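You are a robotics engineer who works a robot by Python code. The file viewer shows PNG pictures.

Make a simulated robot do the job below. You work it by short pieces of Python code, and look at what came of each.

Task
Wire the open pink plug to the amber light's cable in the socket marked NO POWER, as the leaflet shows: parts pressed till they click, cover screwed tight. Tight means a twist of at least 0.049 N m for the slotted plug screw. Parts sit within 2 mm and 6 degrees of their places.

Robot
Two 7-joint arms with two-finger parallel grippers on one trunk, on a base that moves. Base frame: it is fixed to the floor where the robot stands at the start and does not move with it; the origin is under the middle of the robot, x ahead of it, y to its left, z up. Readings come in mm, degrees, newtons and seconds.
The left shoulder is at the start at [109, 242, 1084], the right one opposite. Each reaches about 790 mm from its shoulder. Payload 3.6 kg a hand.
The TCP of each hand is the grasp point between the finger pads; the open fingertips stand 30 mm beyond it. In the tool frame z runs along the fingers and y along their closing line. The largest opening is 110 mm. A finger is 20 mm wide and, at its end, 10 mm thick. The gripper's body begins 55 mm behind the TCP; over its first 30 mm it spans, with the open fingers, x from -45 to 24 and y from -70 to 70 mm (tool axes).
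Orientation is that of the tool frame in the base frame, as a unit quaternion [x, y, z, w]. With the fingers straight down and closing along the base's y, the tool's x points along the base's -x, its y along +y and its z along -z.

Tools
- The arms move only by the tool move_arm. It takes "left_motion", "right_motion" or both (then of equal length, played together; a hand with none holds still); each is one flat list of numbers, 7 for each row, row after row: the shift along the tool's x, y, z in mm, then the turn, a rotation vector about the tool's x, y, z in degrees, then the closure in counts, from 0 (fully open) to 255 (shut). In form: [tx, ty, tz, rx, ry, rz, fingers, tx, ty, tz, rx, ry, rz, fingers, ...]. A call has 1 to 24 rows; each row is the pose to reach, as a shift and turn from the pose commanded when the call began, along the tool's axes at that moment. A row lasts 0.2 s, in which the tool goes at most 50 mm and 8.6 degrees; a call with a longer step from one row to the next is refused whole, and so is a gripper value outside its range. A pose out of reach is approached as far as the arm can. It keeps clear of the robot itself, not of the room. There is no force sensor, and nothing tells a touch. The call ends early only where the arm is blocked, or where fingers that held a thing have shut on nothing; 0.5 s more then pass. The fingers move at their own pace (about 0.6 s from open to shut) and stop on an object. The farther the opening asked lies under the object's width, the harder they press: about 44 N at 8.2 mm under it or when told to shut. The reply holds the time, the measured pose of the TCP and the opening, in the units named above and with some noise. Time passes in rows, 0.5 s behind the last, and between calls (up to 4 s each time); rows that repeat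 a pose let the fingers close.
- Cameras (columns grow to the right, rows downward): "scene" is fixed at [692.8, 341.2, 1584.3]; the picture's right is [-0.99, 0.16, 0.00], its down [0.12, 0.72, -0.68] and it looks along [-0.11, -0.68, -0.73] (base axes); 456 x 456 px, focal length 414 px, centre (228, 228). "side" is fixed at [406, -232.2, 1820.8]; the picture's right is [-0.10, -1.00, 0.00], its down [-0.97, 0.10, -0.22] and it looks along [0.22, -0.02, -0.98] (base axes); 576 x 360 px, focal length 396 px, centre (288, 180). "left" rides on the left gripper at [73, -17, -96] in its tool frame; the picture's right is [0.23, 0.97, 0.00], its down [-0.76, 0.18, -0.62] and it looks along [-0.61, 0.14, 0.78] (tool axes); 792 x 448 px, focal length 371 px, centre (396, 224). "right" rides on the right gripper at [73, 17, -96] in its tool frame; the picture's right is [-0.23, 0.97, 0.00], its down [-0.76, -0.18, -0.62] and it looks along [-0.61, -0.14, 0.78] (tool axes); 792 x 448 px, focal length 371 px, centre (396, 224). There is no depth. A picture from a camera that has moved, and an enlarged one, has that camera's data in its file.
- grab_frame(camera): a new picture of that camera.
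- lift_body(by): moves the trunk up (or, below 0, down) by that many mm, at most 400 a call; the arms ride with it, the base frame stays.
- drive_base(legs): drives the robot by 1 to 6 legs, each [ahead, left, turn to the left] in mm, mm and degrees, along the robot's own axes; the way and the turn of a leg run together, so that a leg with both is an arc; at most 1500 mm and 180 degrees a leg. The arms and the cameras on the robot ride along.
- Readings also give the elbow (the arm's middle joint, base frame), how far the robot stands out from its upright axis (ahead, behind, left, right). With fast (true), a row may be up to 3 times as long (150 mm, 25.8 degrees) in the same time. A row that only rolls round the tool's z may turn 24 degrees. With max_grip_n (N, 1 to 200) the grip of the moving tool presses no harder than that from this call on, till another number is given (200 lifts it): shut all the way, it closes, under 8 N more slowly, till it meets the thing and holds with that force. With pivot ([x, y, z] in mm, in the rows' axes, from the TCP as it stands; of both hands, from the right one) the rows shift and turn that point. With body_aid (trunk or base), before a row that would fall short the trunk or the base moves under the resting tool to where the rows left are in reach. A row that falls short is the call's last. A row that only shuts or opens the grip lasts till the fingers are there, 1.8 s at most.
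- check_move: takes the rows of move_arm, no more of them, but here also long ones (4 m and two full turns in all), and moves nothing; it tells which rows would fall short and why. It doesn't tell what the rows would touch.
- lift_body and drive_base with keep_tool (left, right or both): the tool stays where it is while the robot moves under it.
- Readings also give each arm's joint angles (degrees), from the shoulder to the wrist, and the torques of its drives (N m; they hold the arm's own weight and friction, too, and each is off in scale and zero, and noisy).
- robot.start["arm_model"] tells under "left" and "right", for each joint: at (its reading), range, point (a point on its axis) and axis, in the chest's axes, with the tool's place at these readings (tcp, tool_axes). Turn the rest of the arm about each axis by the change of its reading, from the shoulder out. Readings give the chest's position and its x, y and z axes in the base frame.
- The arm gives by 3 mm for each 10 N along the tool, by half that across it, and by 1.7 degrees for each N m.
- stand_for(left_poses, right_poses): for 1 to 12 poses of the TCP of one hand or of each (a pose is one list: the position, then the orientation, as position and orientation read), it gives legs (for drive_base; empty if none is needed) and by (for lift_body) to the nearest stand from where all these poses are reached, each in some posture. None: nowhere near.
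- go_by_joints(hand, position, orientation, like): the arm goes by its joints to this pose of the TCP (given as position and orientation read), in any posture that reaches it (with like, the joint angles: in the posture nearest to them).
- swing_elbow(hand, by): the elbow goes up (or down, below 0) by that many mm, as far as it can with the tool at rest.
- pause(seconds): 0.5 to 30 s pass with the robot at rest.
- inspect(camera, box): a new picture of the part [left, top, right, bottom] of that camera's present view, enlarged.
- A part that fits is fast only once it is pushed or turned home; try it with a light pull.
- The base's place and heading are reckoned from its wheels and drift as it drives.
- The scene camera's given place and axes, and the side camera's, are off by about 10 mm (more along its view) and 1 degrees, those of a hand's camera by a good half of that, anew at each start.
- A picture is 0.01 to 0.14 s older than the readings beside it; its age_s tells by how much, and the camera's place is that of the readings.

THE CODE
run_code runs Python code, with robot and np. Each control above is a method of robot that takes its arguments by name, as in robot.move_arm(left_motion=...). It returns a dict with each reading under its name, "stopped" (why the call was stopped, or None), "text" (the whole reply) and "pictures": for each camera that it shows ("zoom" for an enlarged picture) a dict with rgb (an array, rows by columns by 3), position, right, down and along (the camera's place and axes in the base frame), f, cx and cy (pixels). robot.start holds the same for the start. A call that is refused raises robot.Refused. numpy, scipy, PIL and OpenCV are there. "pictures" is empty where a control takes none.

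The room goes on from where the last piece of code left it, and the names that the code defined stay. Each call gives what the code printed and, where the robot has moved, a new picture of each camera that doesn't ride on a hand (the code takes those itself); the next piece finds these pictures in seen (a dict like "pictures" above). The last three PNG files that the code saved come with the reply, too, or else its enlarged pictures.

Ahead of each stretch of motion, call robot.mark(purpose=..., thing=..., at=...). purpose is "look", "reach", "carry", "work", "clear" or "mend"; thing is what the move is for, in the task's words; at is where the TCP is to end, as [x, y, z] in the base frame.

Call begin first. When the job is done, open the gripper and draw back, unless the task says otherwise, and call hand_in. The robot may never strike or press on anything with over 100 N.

Request:
begin()

```text
The code runs in /workdir/runs/start0.
clock: 0.0
left_position: [348.6, -13.2, 1105.2]
left_orientation: [0.001, 1.0, 0.0, -0.001]
left_finger_gap: 109.9
left_joint angles: [141.3, 11.5, -85.3, 106.0, 163.9, -110.7, 132.3]
left_joint torques: [10.23, 3.46, 6.66, -6.41, 0.04, 0.0, -0.06]
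left_elbow: [355.5, 275.5, 1270.9]
right_position: [387.2, -419.4, 1153.8]
right_orientation: [0.0, 1.0, 0.0, 0.0]
right_finger_gap: 109.9
right_joint angles: [128.6, -20.1, 66.6, 103.1, -2.7, 148.9, 24.6]
right_joint torques: [11.37, -1.84, -5.89, -3.67, 0.18, 0.11, -0.11]
right_elbow: [379.3, -160.2, 1216.7]
trunk travel left (down, up): [-202.0, 562.0]
robot x, y, heading: [-3.4, 0.6, -0.1]
stands out: [459.0, 288.0, 329.0, 490.0]
chest position: [89.9, 0.6, 1087.6]
chest axes: [[0.9682, 0.0, -0.2501], [0.0, 1.0, 0.0001], [0.2501, -0.0001, 0.9682]]
at 0 s; pictures: scene, side
```

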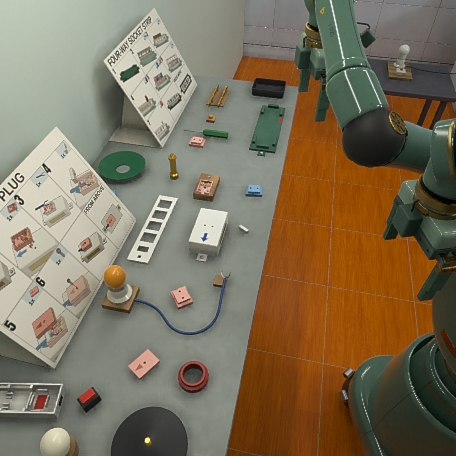

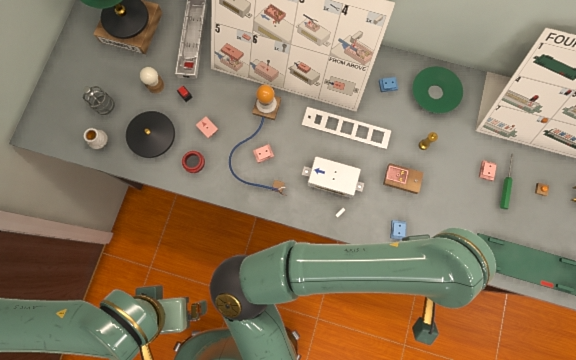

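```python
from PIL import Image
import json
print(robot.start.keys())
print(robot.start['arm_model'])
def sv(p,name):
    Image.fromarray(np.asarray(p['rgb']).astype(np.uint8)).save(name)
r=robot.inspect(camera='side',box=[200,0,400,125]); print(r['text']); p=r['pictures']['zoom']; sv(p,'a.png'); print({k:v for k,v in p.items() if k!='rgb'}, p['rgb'].shape)
r=robot.inspect(camera='scene',box=[0,120,140,260]); sv(r['pictures']['zoom'],'b.png')
r=robot.inspect(camera='scene',box=[0,235,140,375]); sv(r['pictures']['zoom'],'c.png')
```

```text
dict_keys(['stopped', 'text', 'clock', 'left_position', 'left_orientation', 'left_finger_gap', 'left_joint angles', 'left_joint torques', 'left_elbow', 'right_position', 'right_orientation', 'right_finger_gap', 'right_joint angles', 'right_joint torques', 'right_elbow', 'trunk travel left (down, up)', 'robot x, y, heading', 'stands out', 'chest position', 'chest axes', 'pictures', 'arm_model'])
{'left': {'at': [141.31, 11.52, -85.31, 106.05, 163.86, -110.69, 132.29], 'range': [[-66.0, 170.0], [-23.0, 147.0], [-147.0, 147.0], [2.0, 144.0], [-164.0, 164.0], [-164.0, 164.0], [-172.0, 172.0]], 'point': [[19.3, 173.8, 0.1], [19.3, 241.8, 0.1], [76.6, 260.5, 71.7], [212.0, 275.7, 244.9], [219.4, 181.8, 266.8], [197.6, -12.8, 264.3], [211.4, -12.8, 211.0]], 'axis': [[0.0, -1.0, 0.0001], [-0.781, 0.0001, 0.6246], [-0.612, -0.1998, -0.7652], [0.7886, -0.0802, -0.6097], [0.1111, 0.9937, 0.0129], [-0.7459, 0.5825, 0.3229], [-0.2511, 0.0006, 0.968]], 'slides': [False, False, False, False, False, False, False], 'tcp': [245.3, -12.9, 80.4], 'tool_axes': [[-0.968, -0.0008, -0.2511], [-0.0006, 1.0, -0.0008], [0.2511, -0.0006, -0.968]]}, 'right': {'at': [128.57, -20.11, 66.61, 103.07, -2.7, 148.92, 24.64], 'range': [[-66.0, 170.0], [-23.0, 147.0], [-147.0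, 147.0], [2.0, 144.0], [-164.0, 164.0], [-164.0, 164.0], [-172.0, 172.0]], 'point': [[19.3, -173.6, 0.2], [19.3, -241.6, 0.2], [88.0, -209.4, 55.0], [248.2, -159.4, 197.7], [253.6, -239.9, 251.0], [220.9, -419.5, 321.9], [234.7, -419.5, 268.6]], 'axis': [[0.0, -1.0, 0.0001], [0.6239, -0.0001, -0.7815], [0.7338, 0.3439, 0.5858], [0.6793, -0.3729, -0.632], [-0.167, -0.9172, 0.3616], [0.4749, -0.787, -0.3938], [0.2505, 0.0001, -0.9681]], 'slides': [False, False, False, False, False, False, False], 'tcp': [268.5, -419.5, 137.9], 'tool_axes': [[-0.9681, 0.0, -0.2505], [0.0, 1.0, 0.0001], [0.2505, 0.0001, -0.9681]]}}
2.88 times; it has an f, cx and cy of its own
{'position': array([ 406. , -232.2, 1820.8]), 'right': array([-0.0978, -0.9952,  0.    ]), 'down': array([-0.9711,  0.0954, -0.2187]), 'along': array([ 0.2177, -0.0214, -0.9758]), 'f': 1141.6, 'cx': 253.4, 'cy': 518.4, 'age_s': 0.096} (360, 576, 3)
at 0 s; pictures: a.png, b.png, c.png
```

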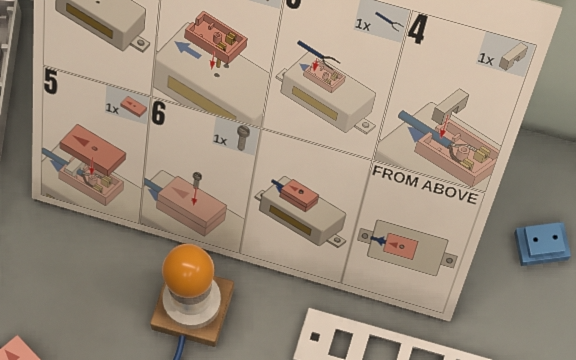

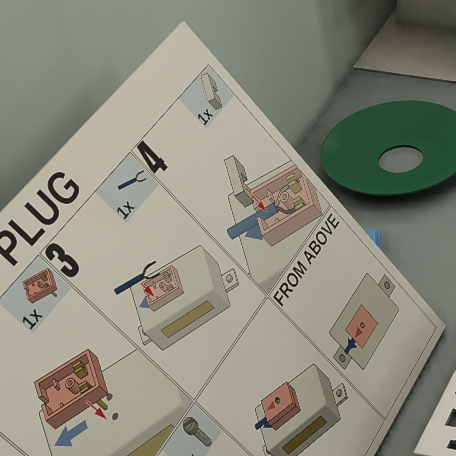

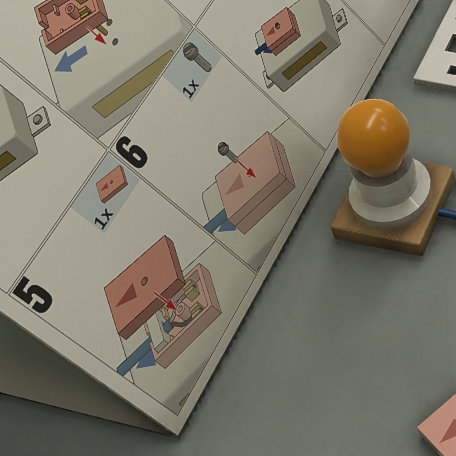

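```python
def zoom(cam,box,name=None,scale=1):
    r=robot.inspect(camera=cam,box=box); p=r['pictures']['zoom']
    if name:
        im=Image.fromarray(np.asarray(p['rgb']).astype(np.uint8))
        if scale!=1: im=im.resize((int(im.width*scale),int(im.height*scale)),Image.LANCZOS)
        im.save(name)
    return p
zoom('side',[245,0,341,60],'a.png',2)
zoom('side',[305,5,401,65],'b.png',2)
zoom('side',[205,25,301,85],'c.png',2)
```

```text
at 0 s; pictures: a.png, b.png, c.png
```

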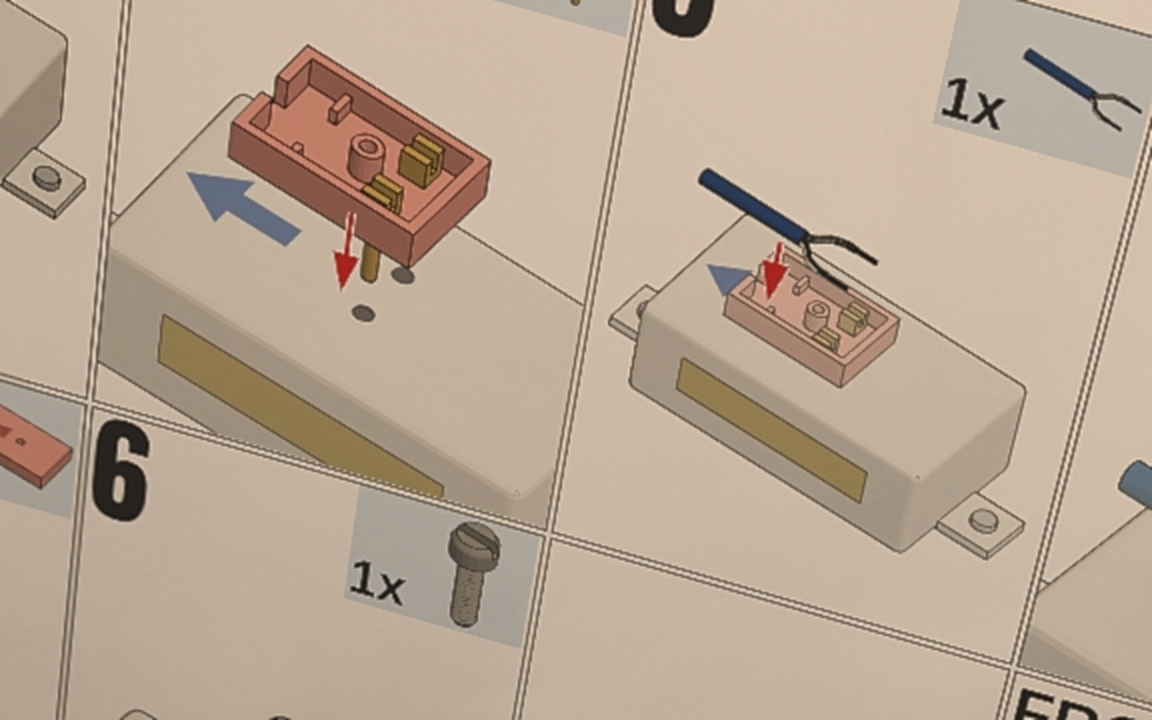

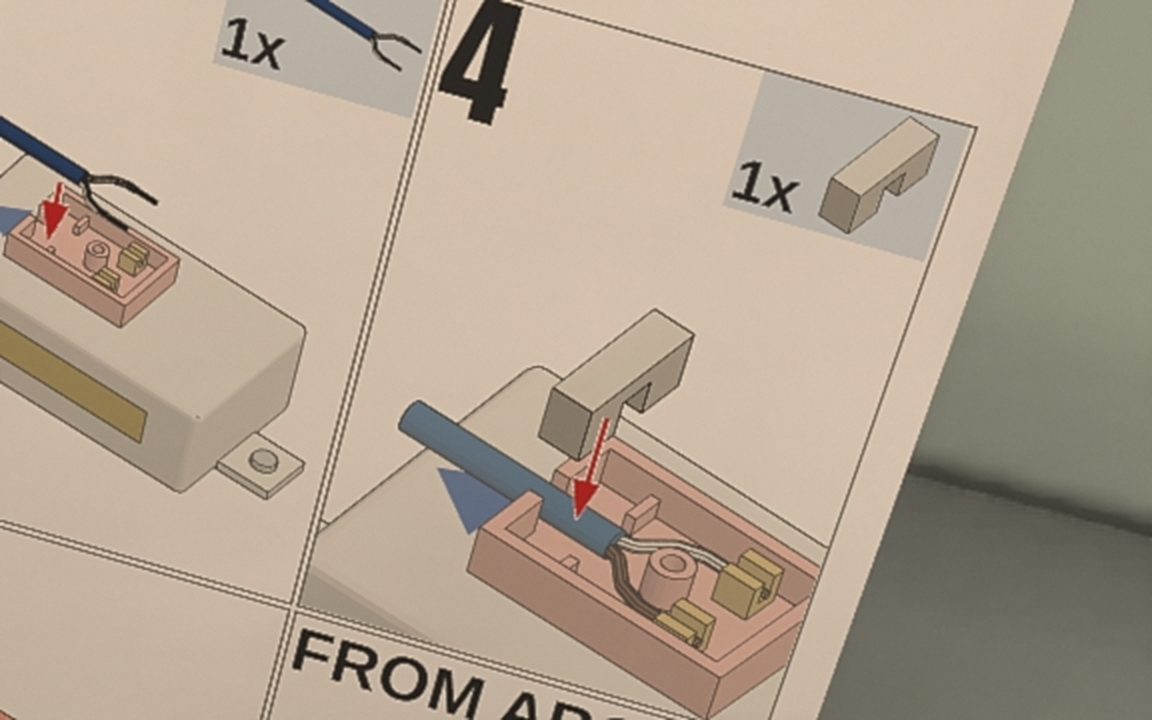

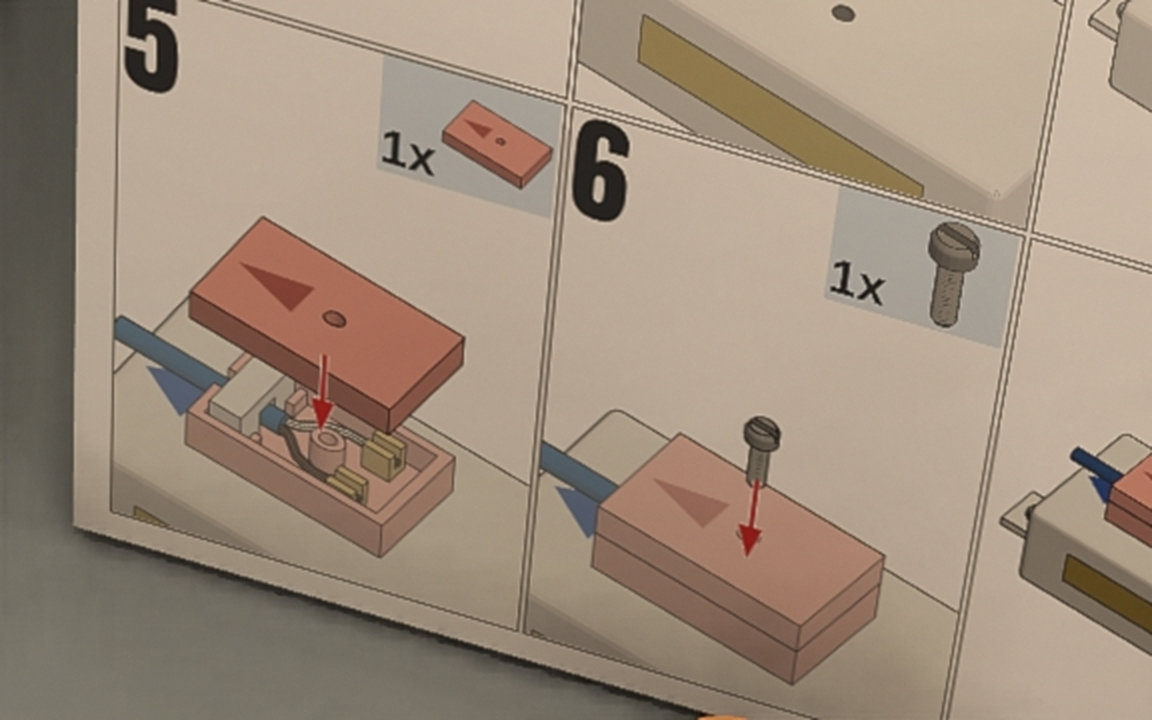

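```python
zoom('side',[220,130,316,210],'a.png',2)
zoom('side',[295,145,391,225],'b.png',2)
zoom('side',[370,150,446,210],'c.png',2)
```

```text
at 0 s; pictures: a.png, b.png, c.png
```

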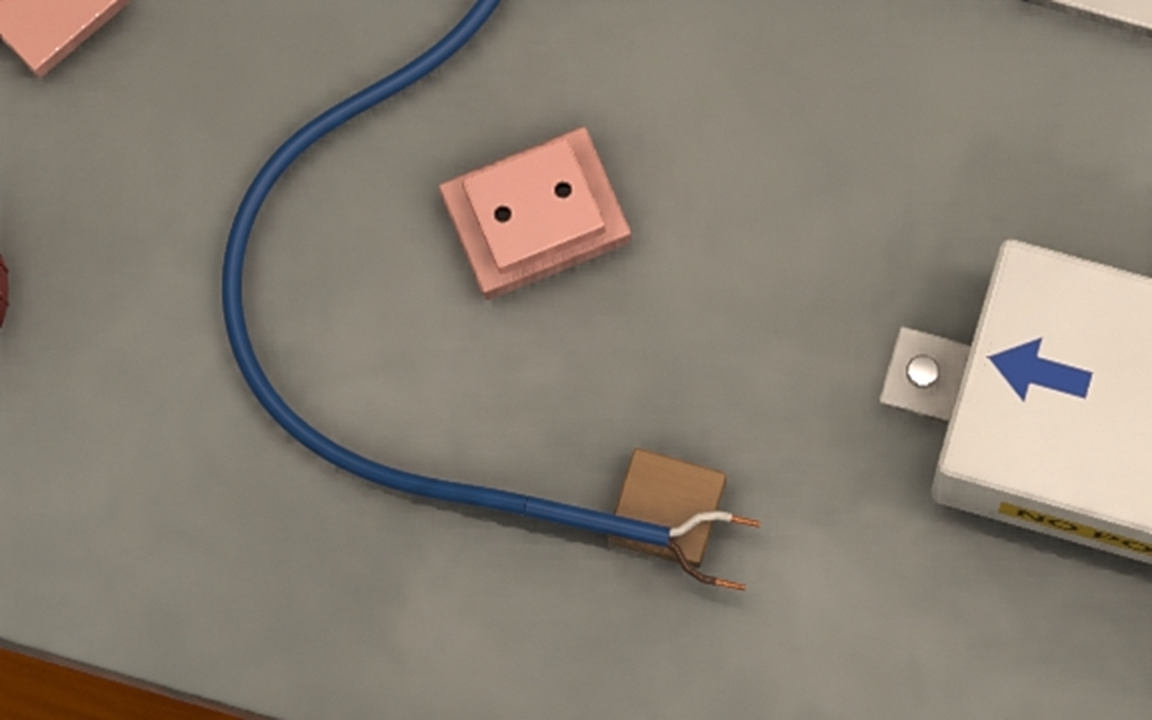

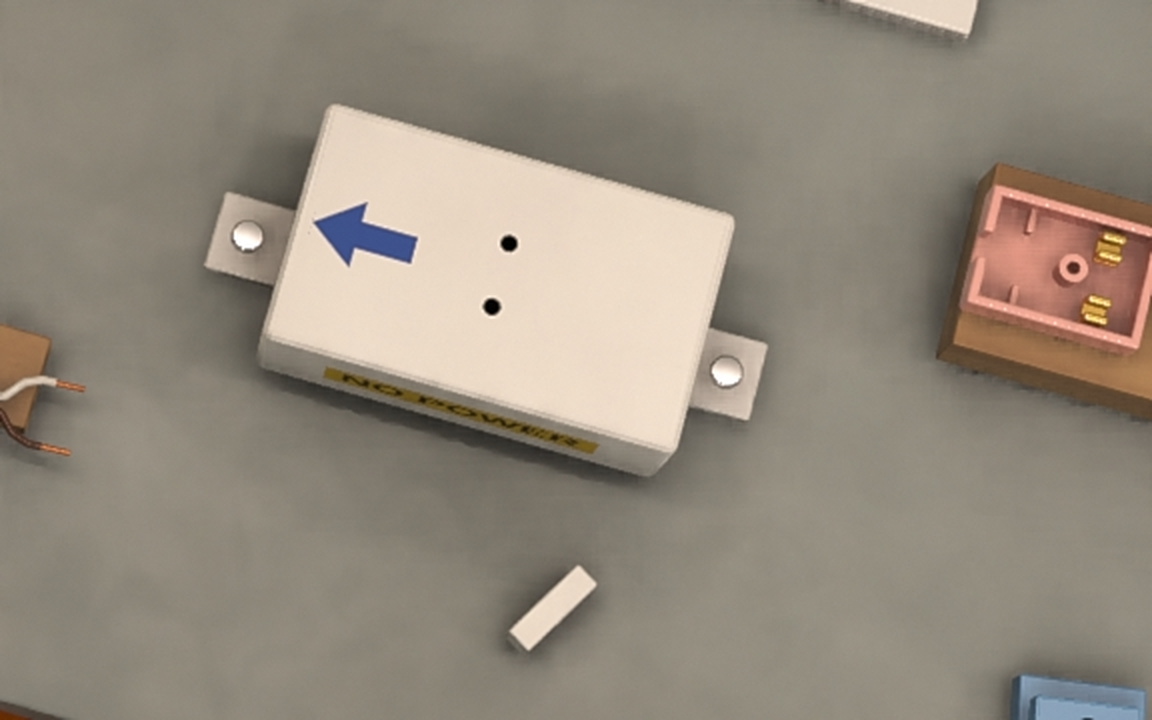

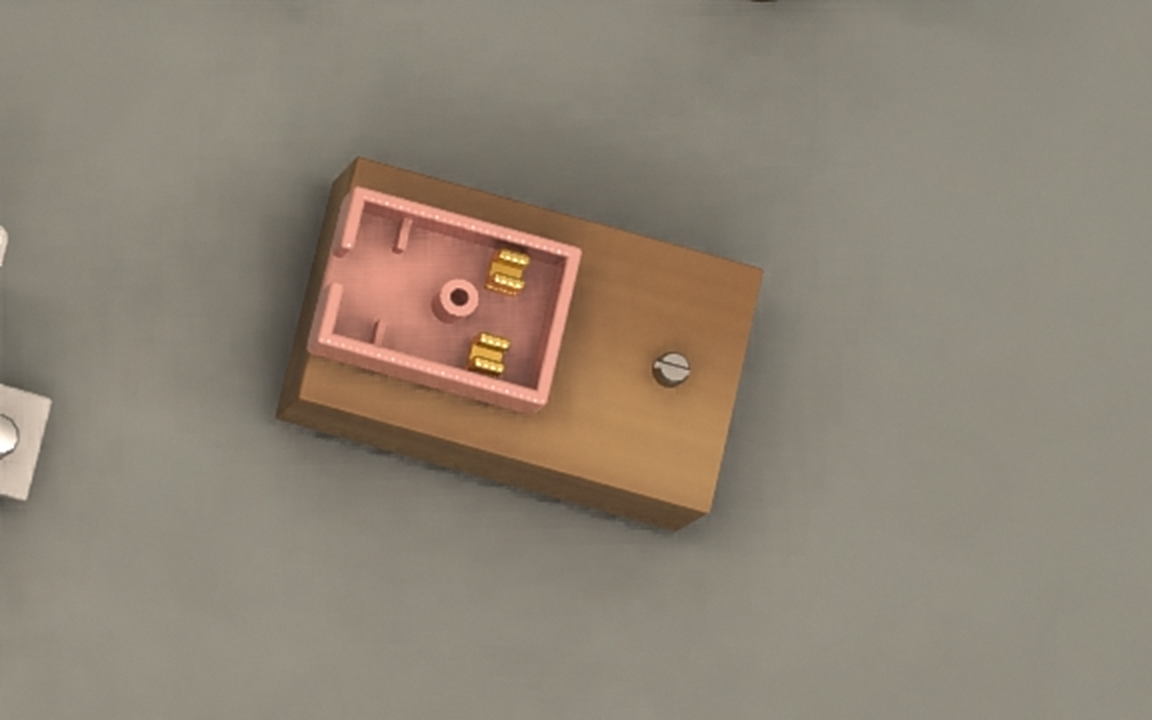

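```python
zoom('side',[470,145,566,215],'a.png',2)
zoom('side',[170,85,290,175],'b.png',2)
zoom('scene',[175,165,265,265],'c.png',2)
```

```text
at 0 s; pictures: a.png, b.png, c.png
```

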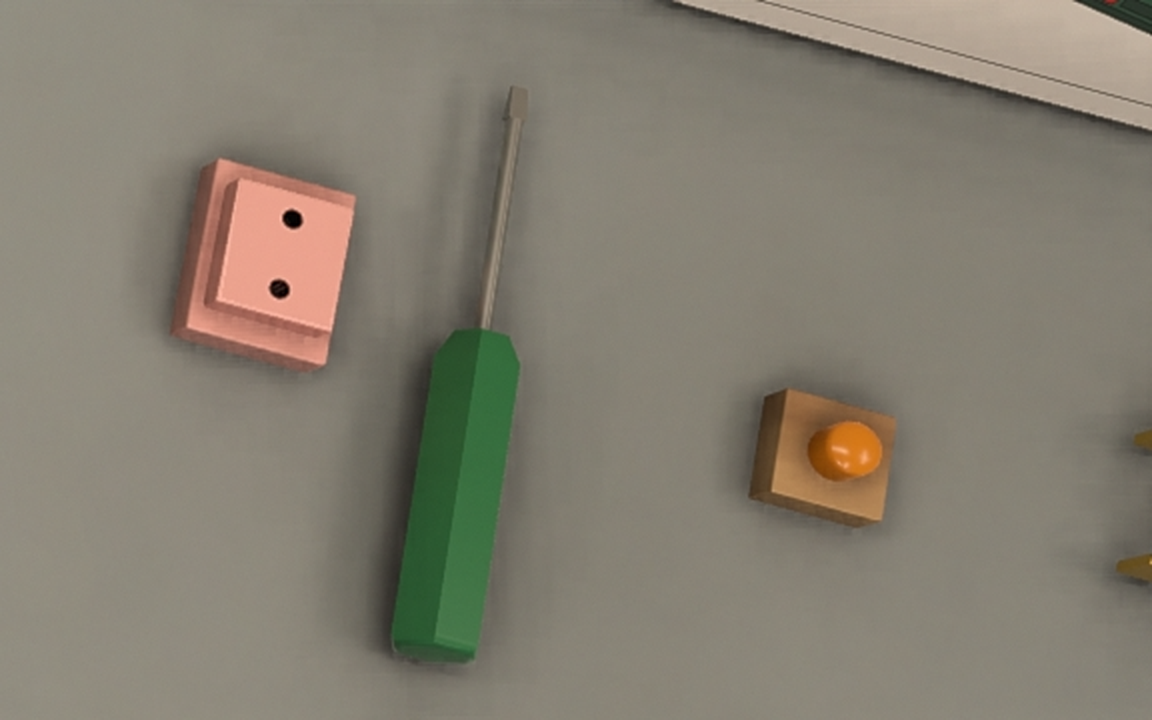

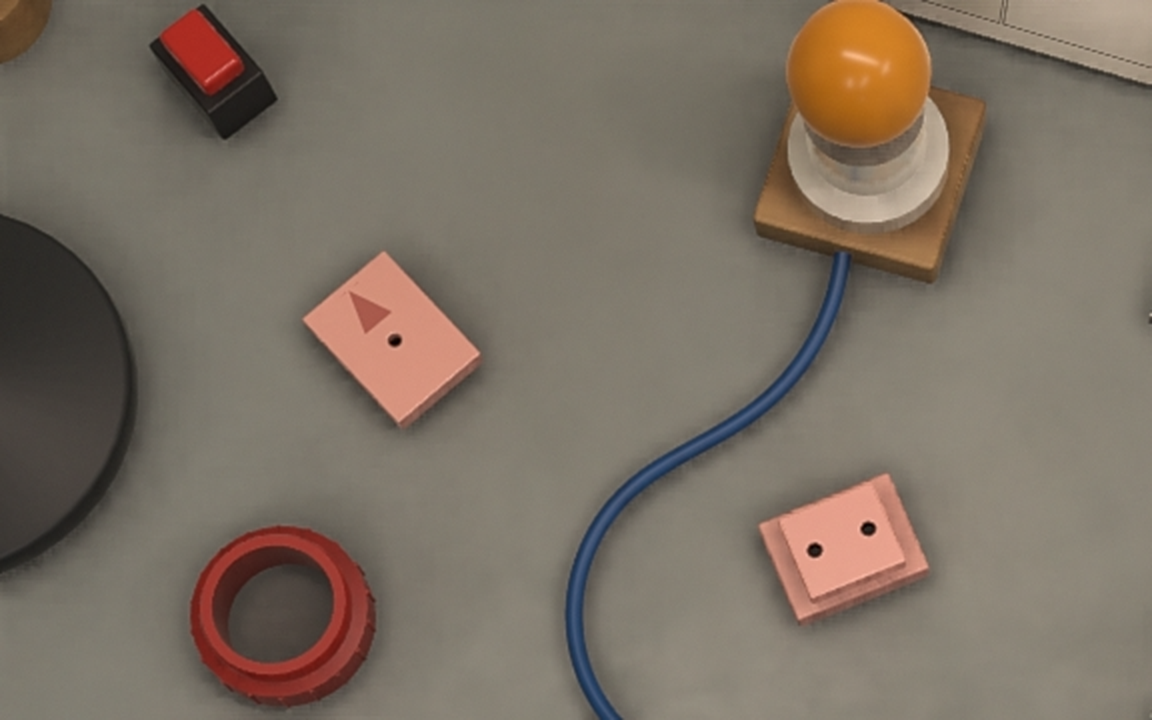

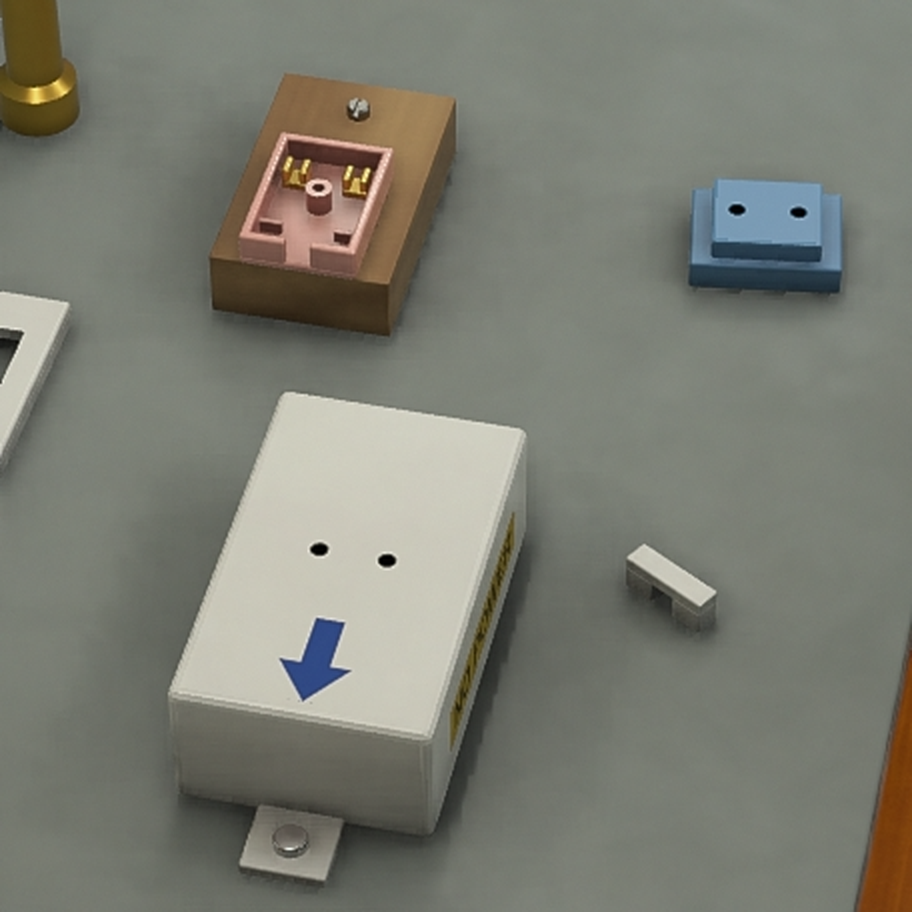

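```python
Z={}
Z['sc_plug']=zoom('scene',[170,150,246,226],'a.png',2)
Z['sc_sock']=zoom('scene',[180,195,256,271],'b.png',2)
Z['sc_cab']=zoom('scene',[165,262,241,338],'c.png',2)
for k,p in Z.items(): print(k,{kk:v for kk,v in p.items() if kk!='rgb'})
```

```text
sc_plug {'position': array([ 692.8,  341.2, 1584.3]), 'right': array([-0.9871,  0.1604,  0.    ]), 'down': array([ 0.1169,  0.7194, -0.6847]), 'along': array([-0.1098, -0.6758, -0.7289]), 'f': 2485.1, 'cx': 348.0, 'cy': 468.0, 'age_s': 0.096}
sc_sock {'position': array([ 692.8,  341.2, 1584.3]), 'right': array([-0.9871,  0.1604,  0.    ]), 'down': array([ 0.1169,  0.7194, -0.6847]), 'along': array([-0.1098, -0.6758, -0.7289]), 'f': 2485.1, 'cx': 288.0, 'cy': 198.0, 'age_s': 0.096}
sc_cab {'position': array([ 692.8,  341.2, 1584.3]), 'right': array([-0.9871,  0.1604,  0.    ]), 'down': array([ 0.1169,  0.7194, -0.6847]), 'along': array([-0.1098, -0.6758, -0.7289]), 'f': 2485.1, 'cx': 378.0, 'cy': -204.0, 'age_s': 0.096}
at 0 s; pictures: a.png, b.png, c.png
```

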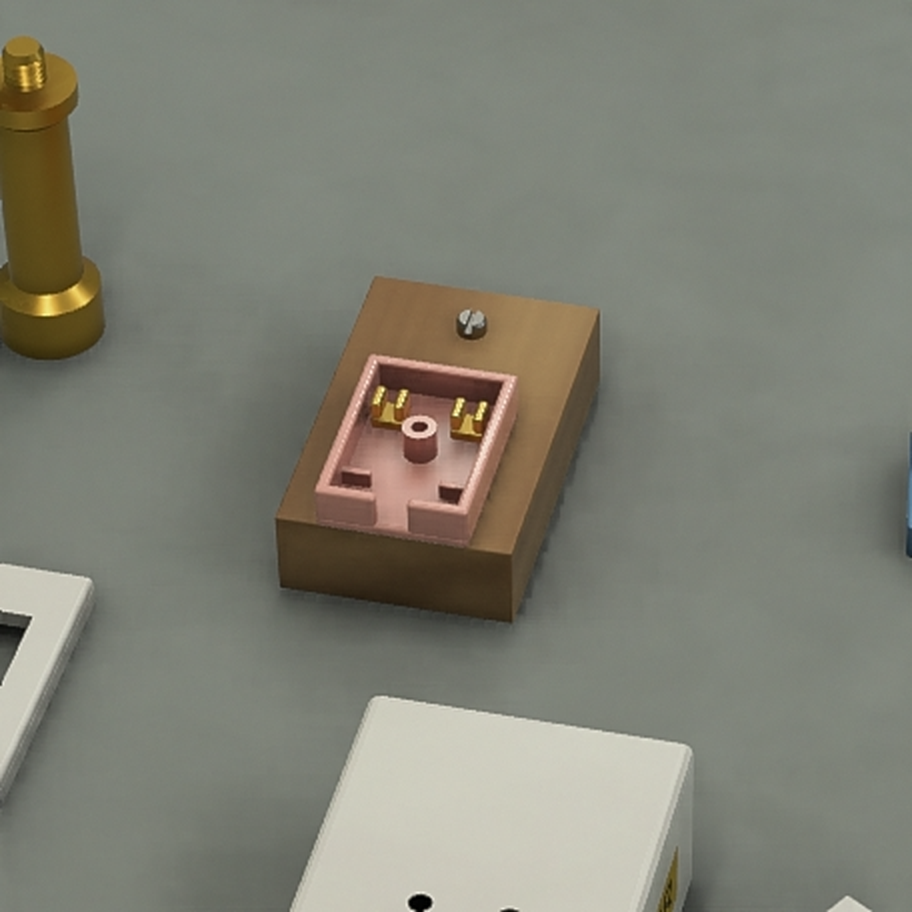

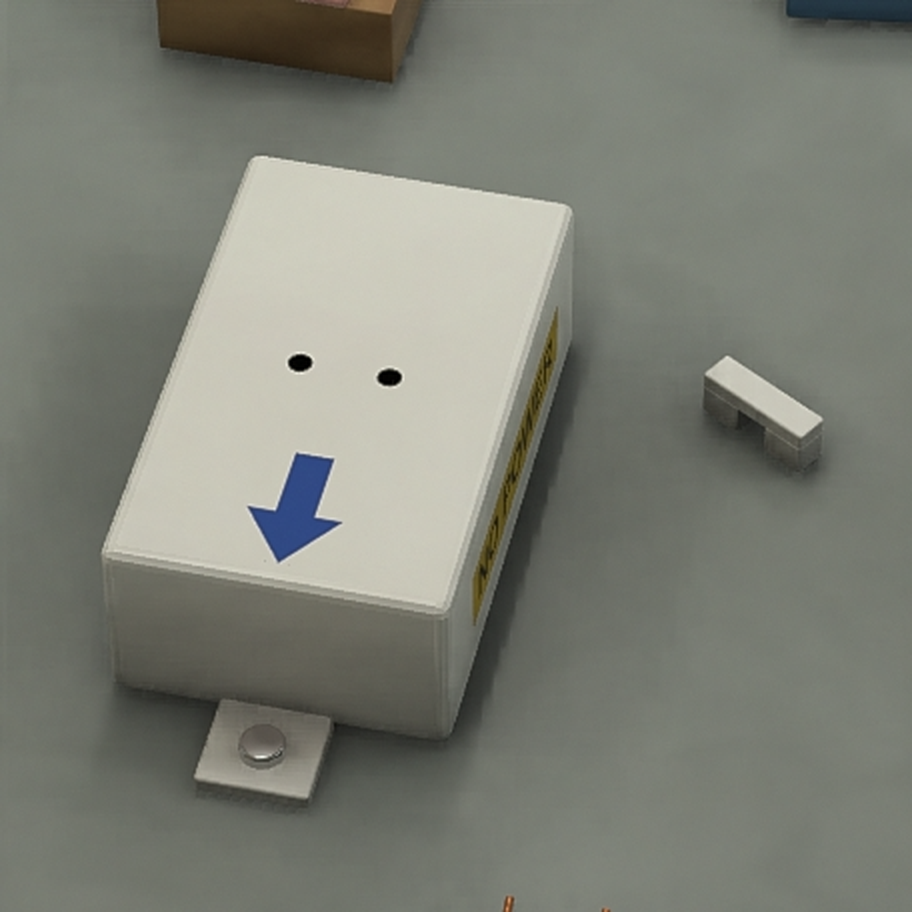

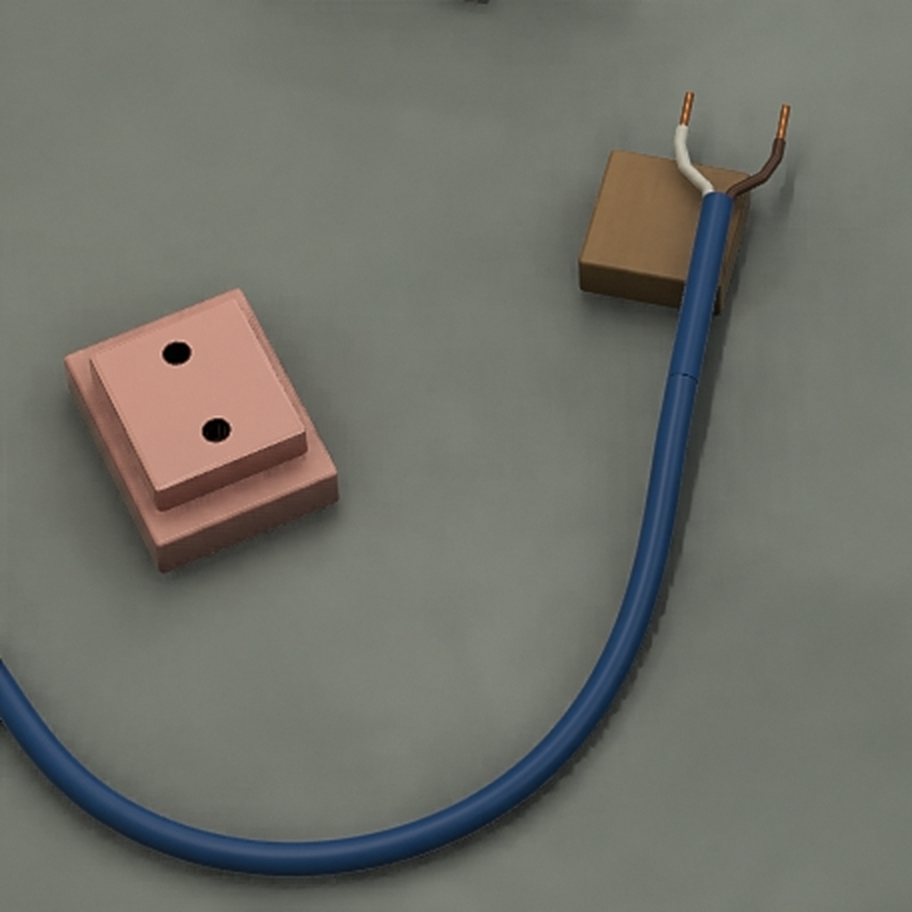

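```python
Z['sc_cov']=zoom('scene',[110,325,186,401],'a.png',2)
Z['sc_sd']=zoom('scene',[170,95,246,171],'b.png',2)
Z['sc_leaf']=zoom('scene',[0,165,76,241],'c.png',2)
```

```text
at 0 s; pictures: a.png, b.png, c.png
```

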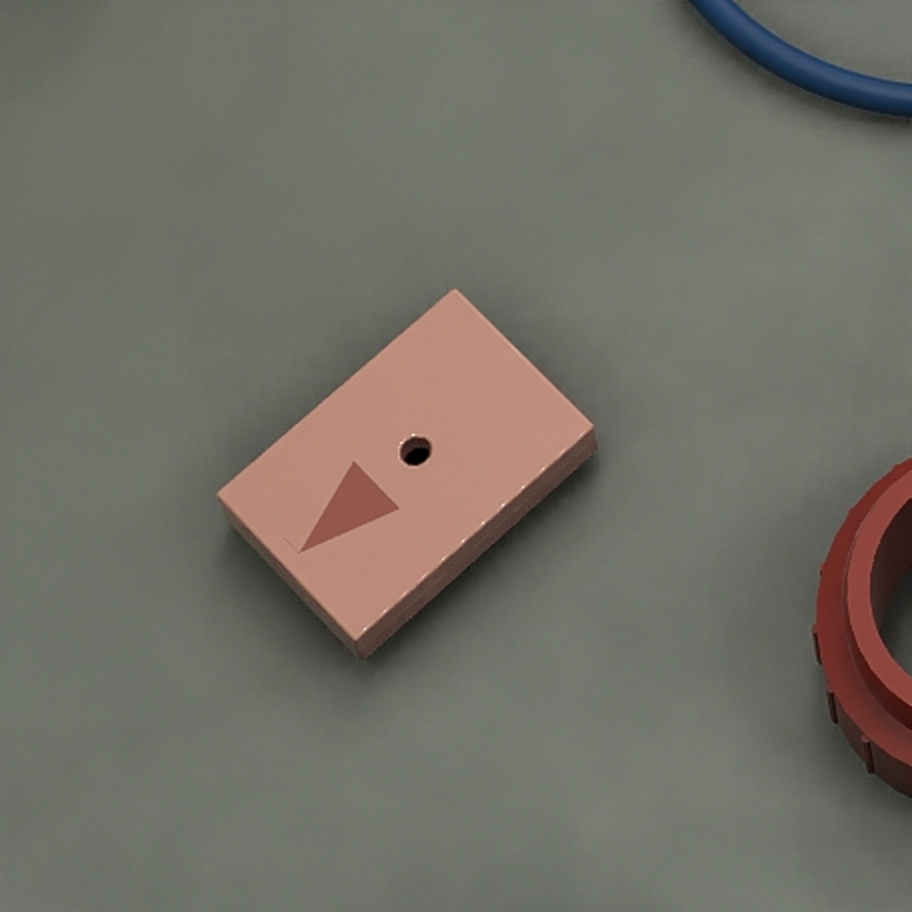

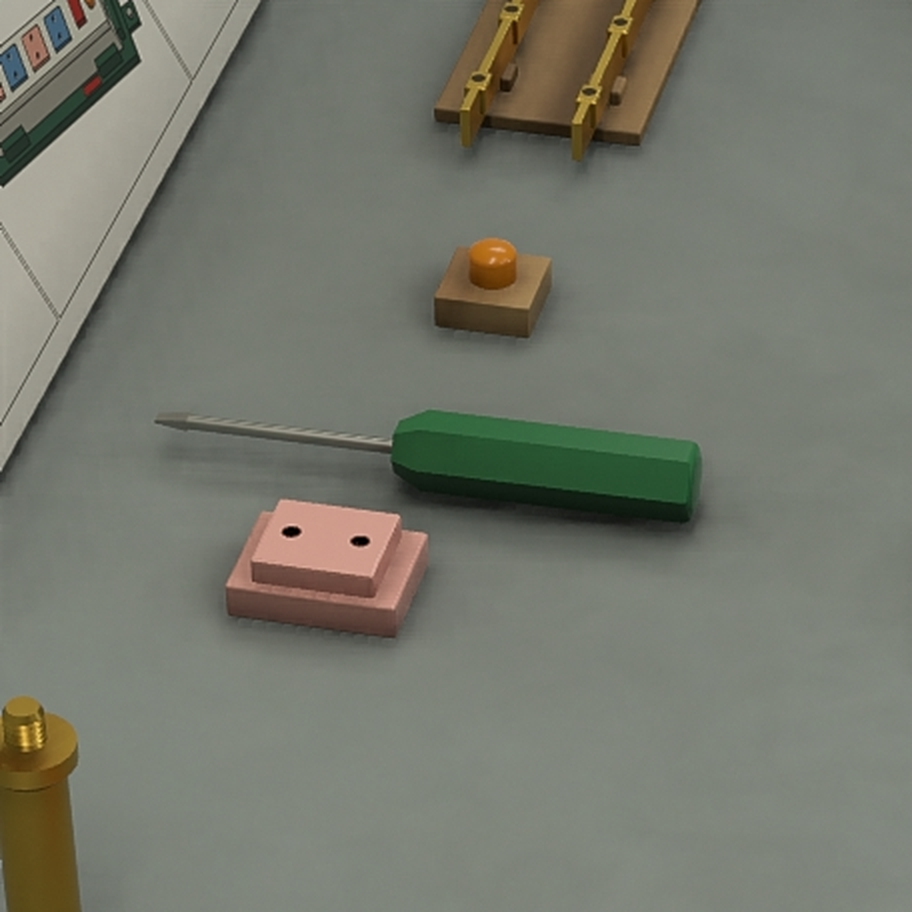

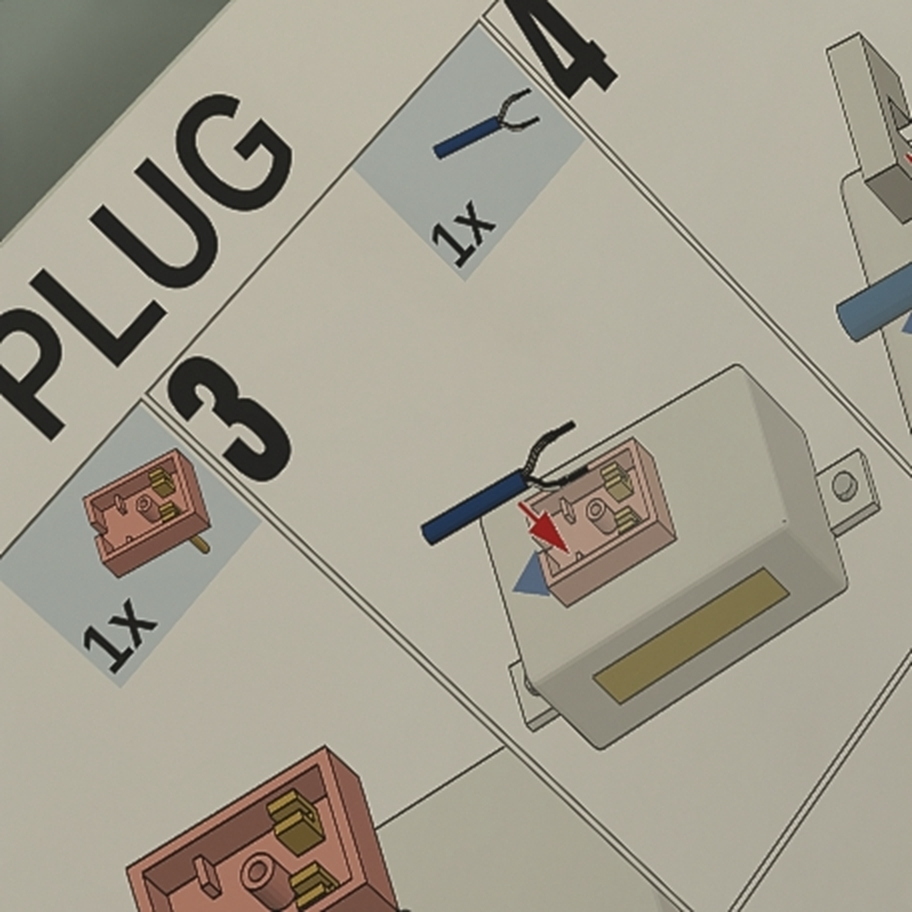

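```python
Z['si_sock']=zoom('side',[290,150,386,210],'a.png',2)
Z['si_plug']=zoom('side',[330,160,426,220],'b.png',2)
Z['si_cab']=zoom('side',[220,140,316,200],'c.png',2)
```

```text
at 0 s; pictures: a.png, b.png, c.png
```

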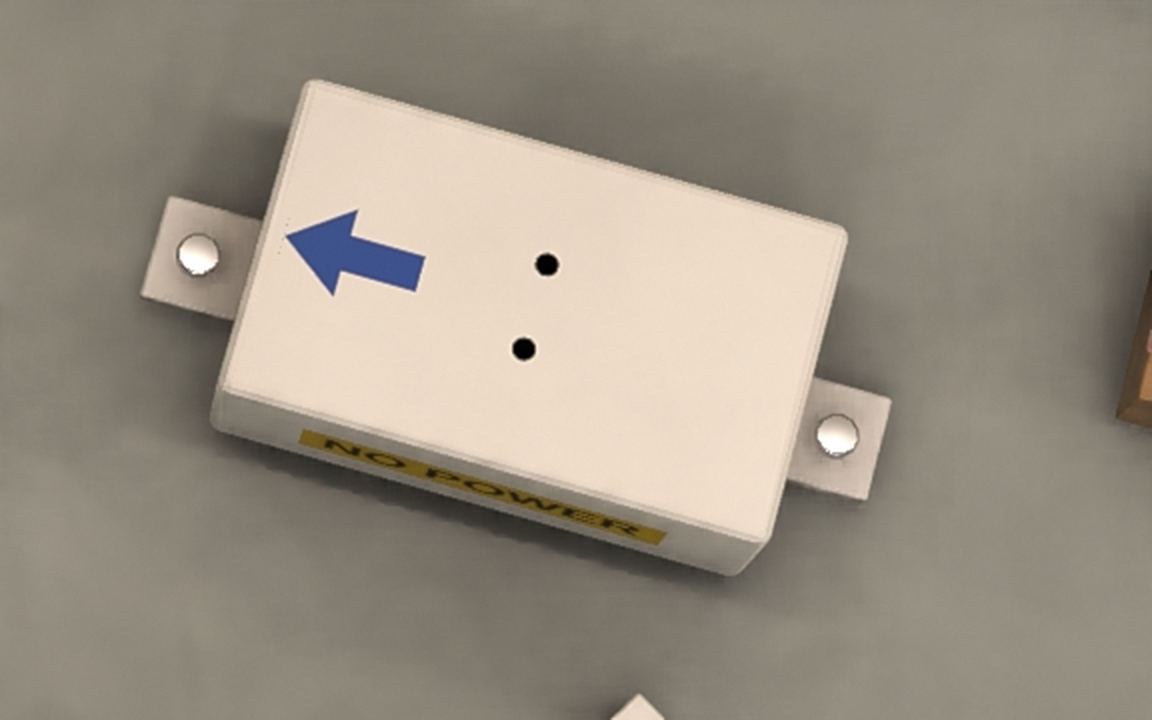

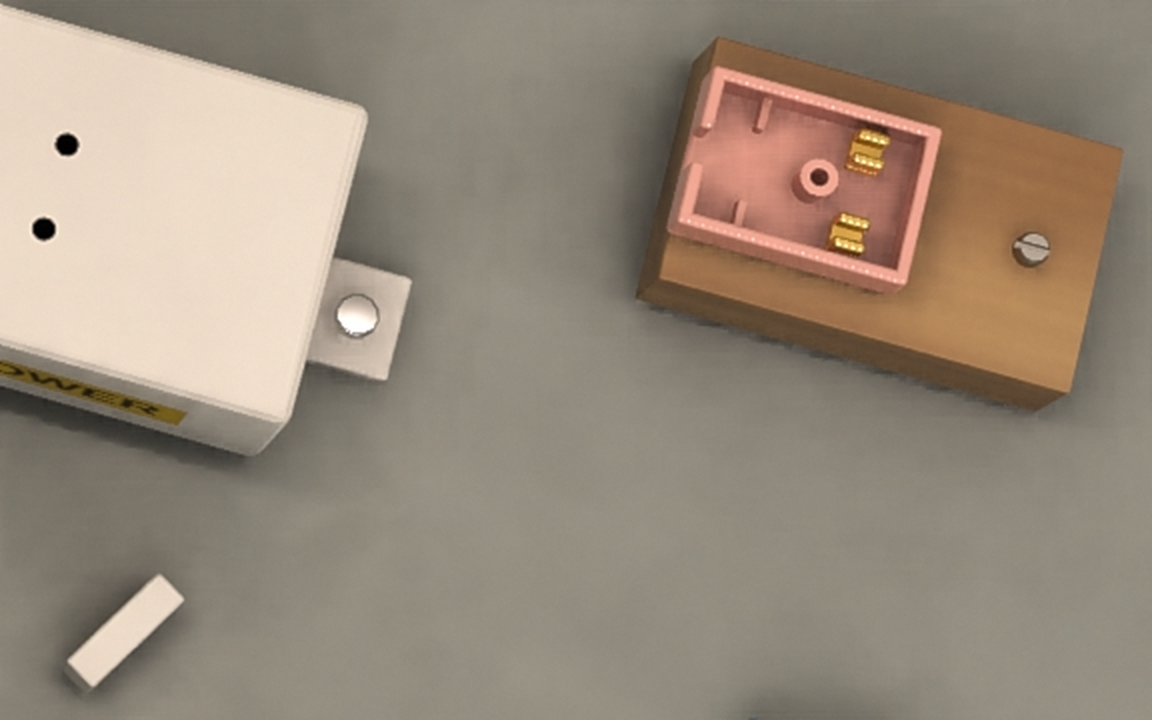

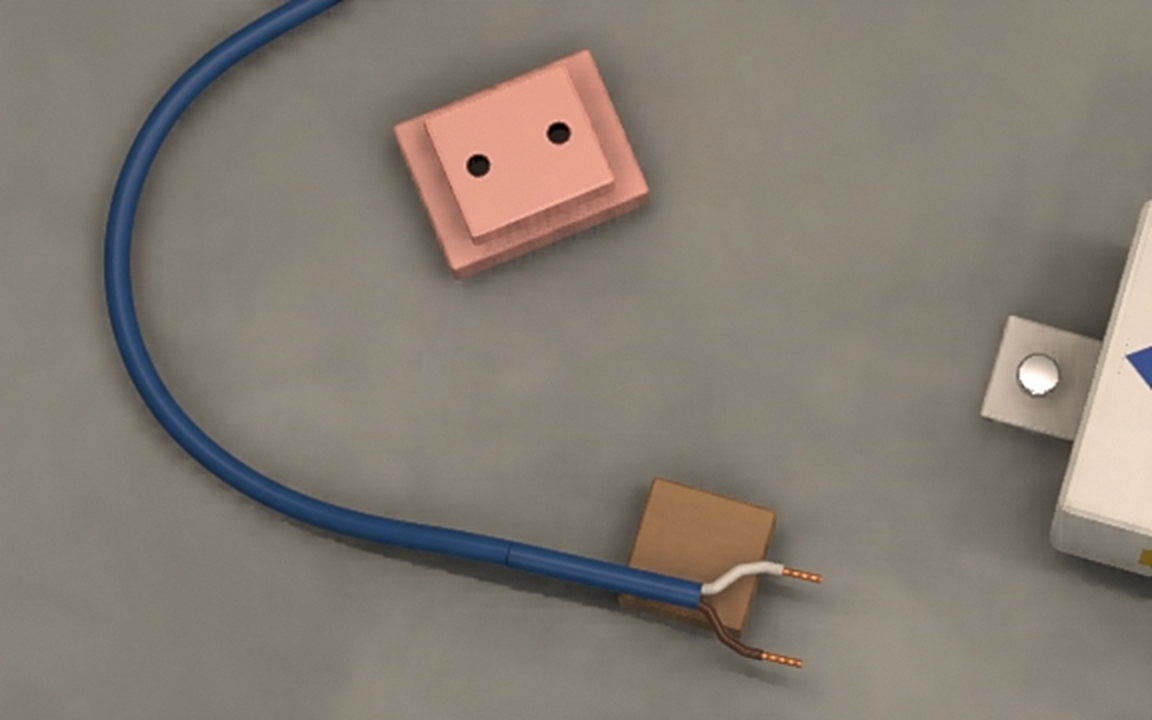

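```python
Z['si_cov']=zoom('side',[170,85,266,145],'a.png',2)
Z['si_sd']=zoom('side',[465,151,561,211],'b.png',2)
Z['si_leaf']=zoom('side',[275,50,371,110],'c.png',2)
```

```text
at 0 s; pictures: a.png, b.png, c.png
```

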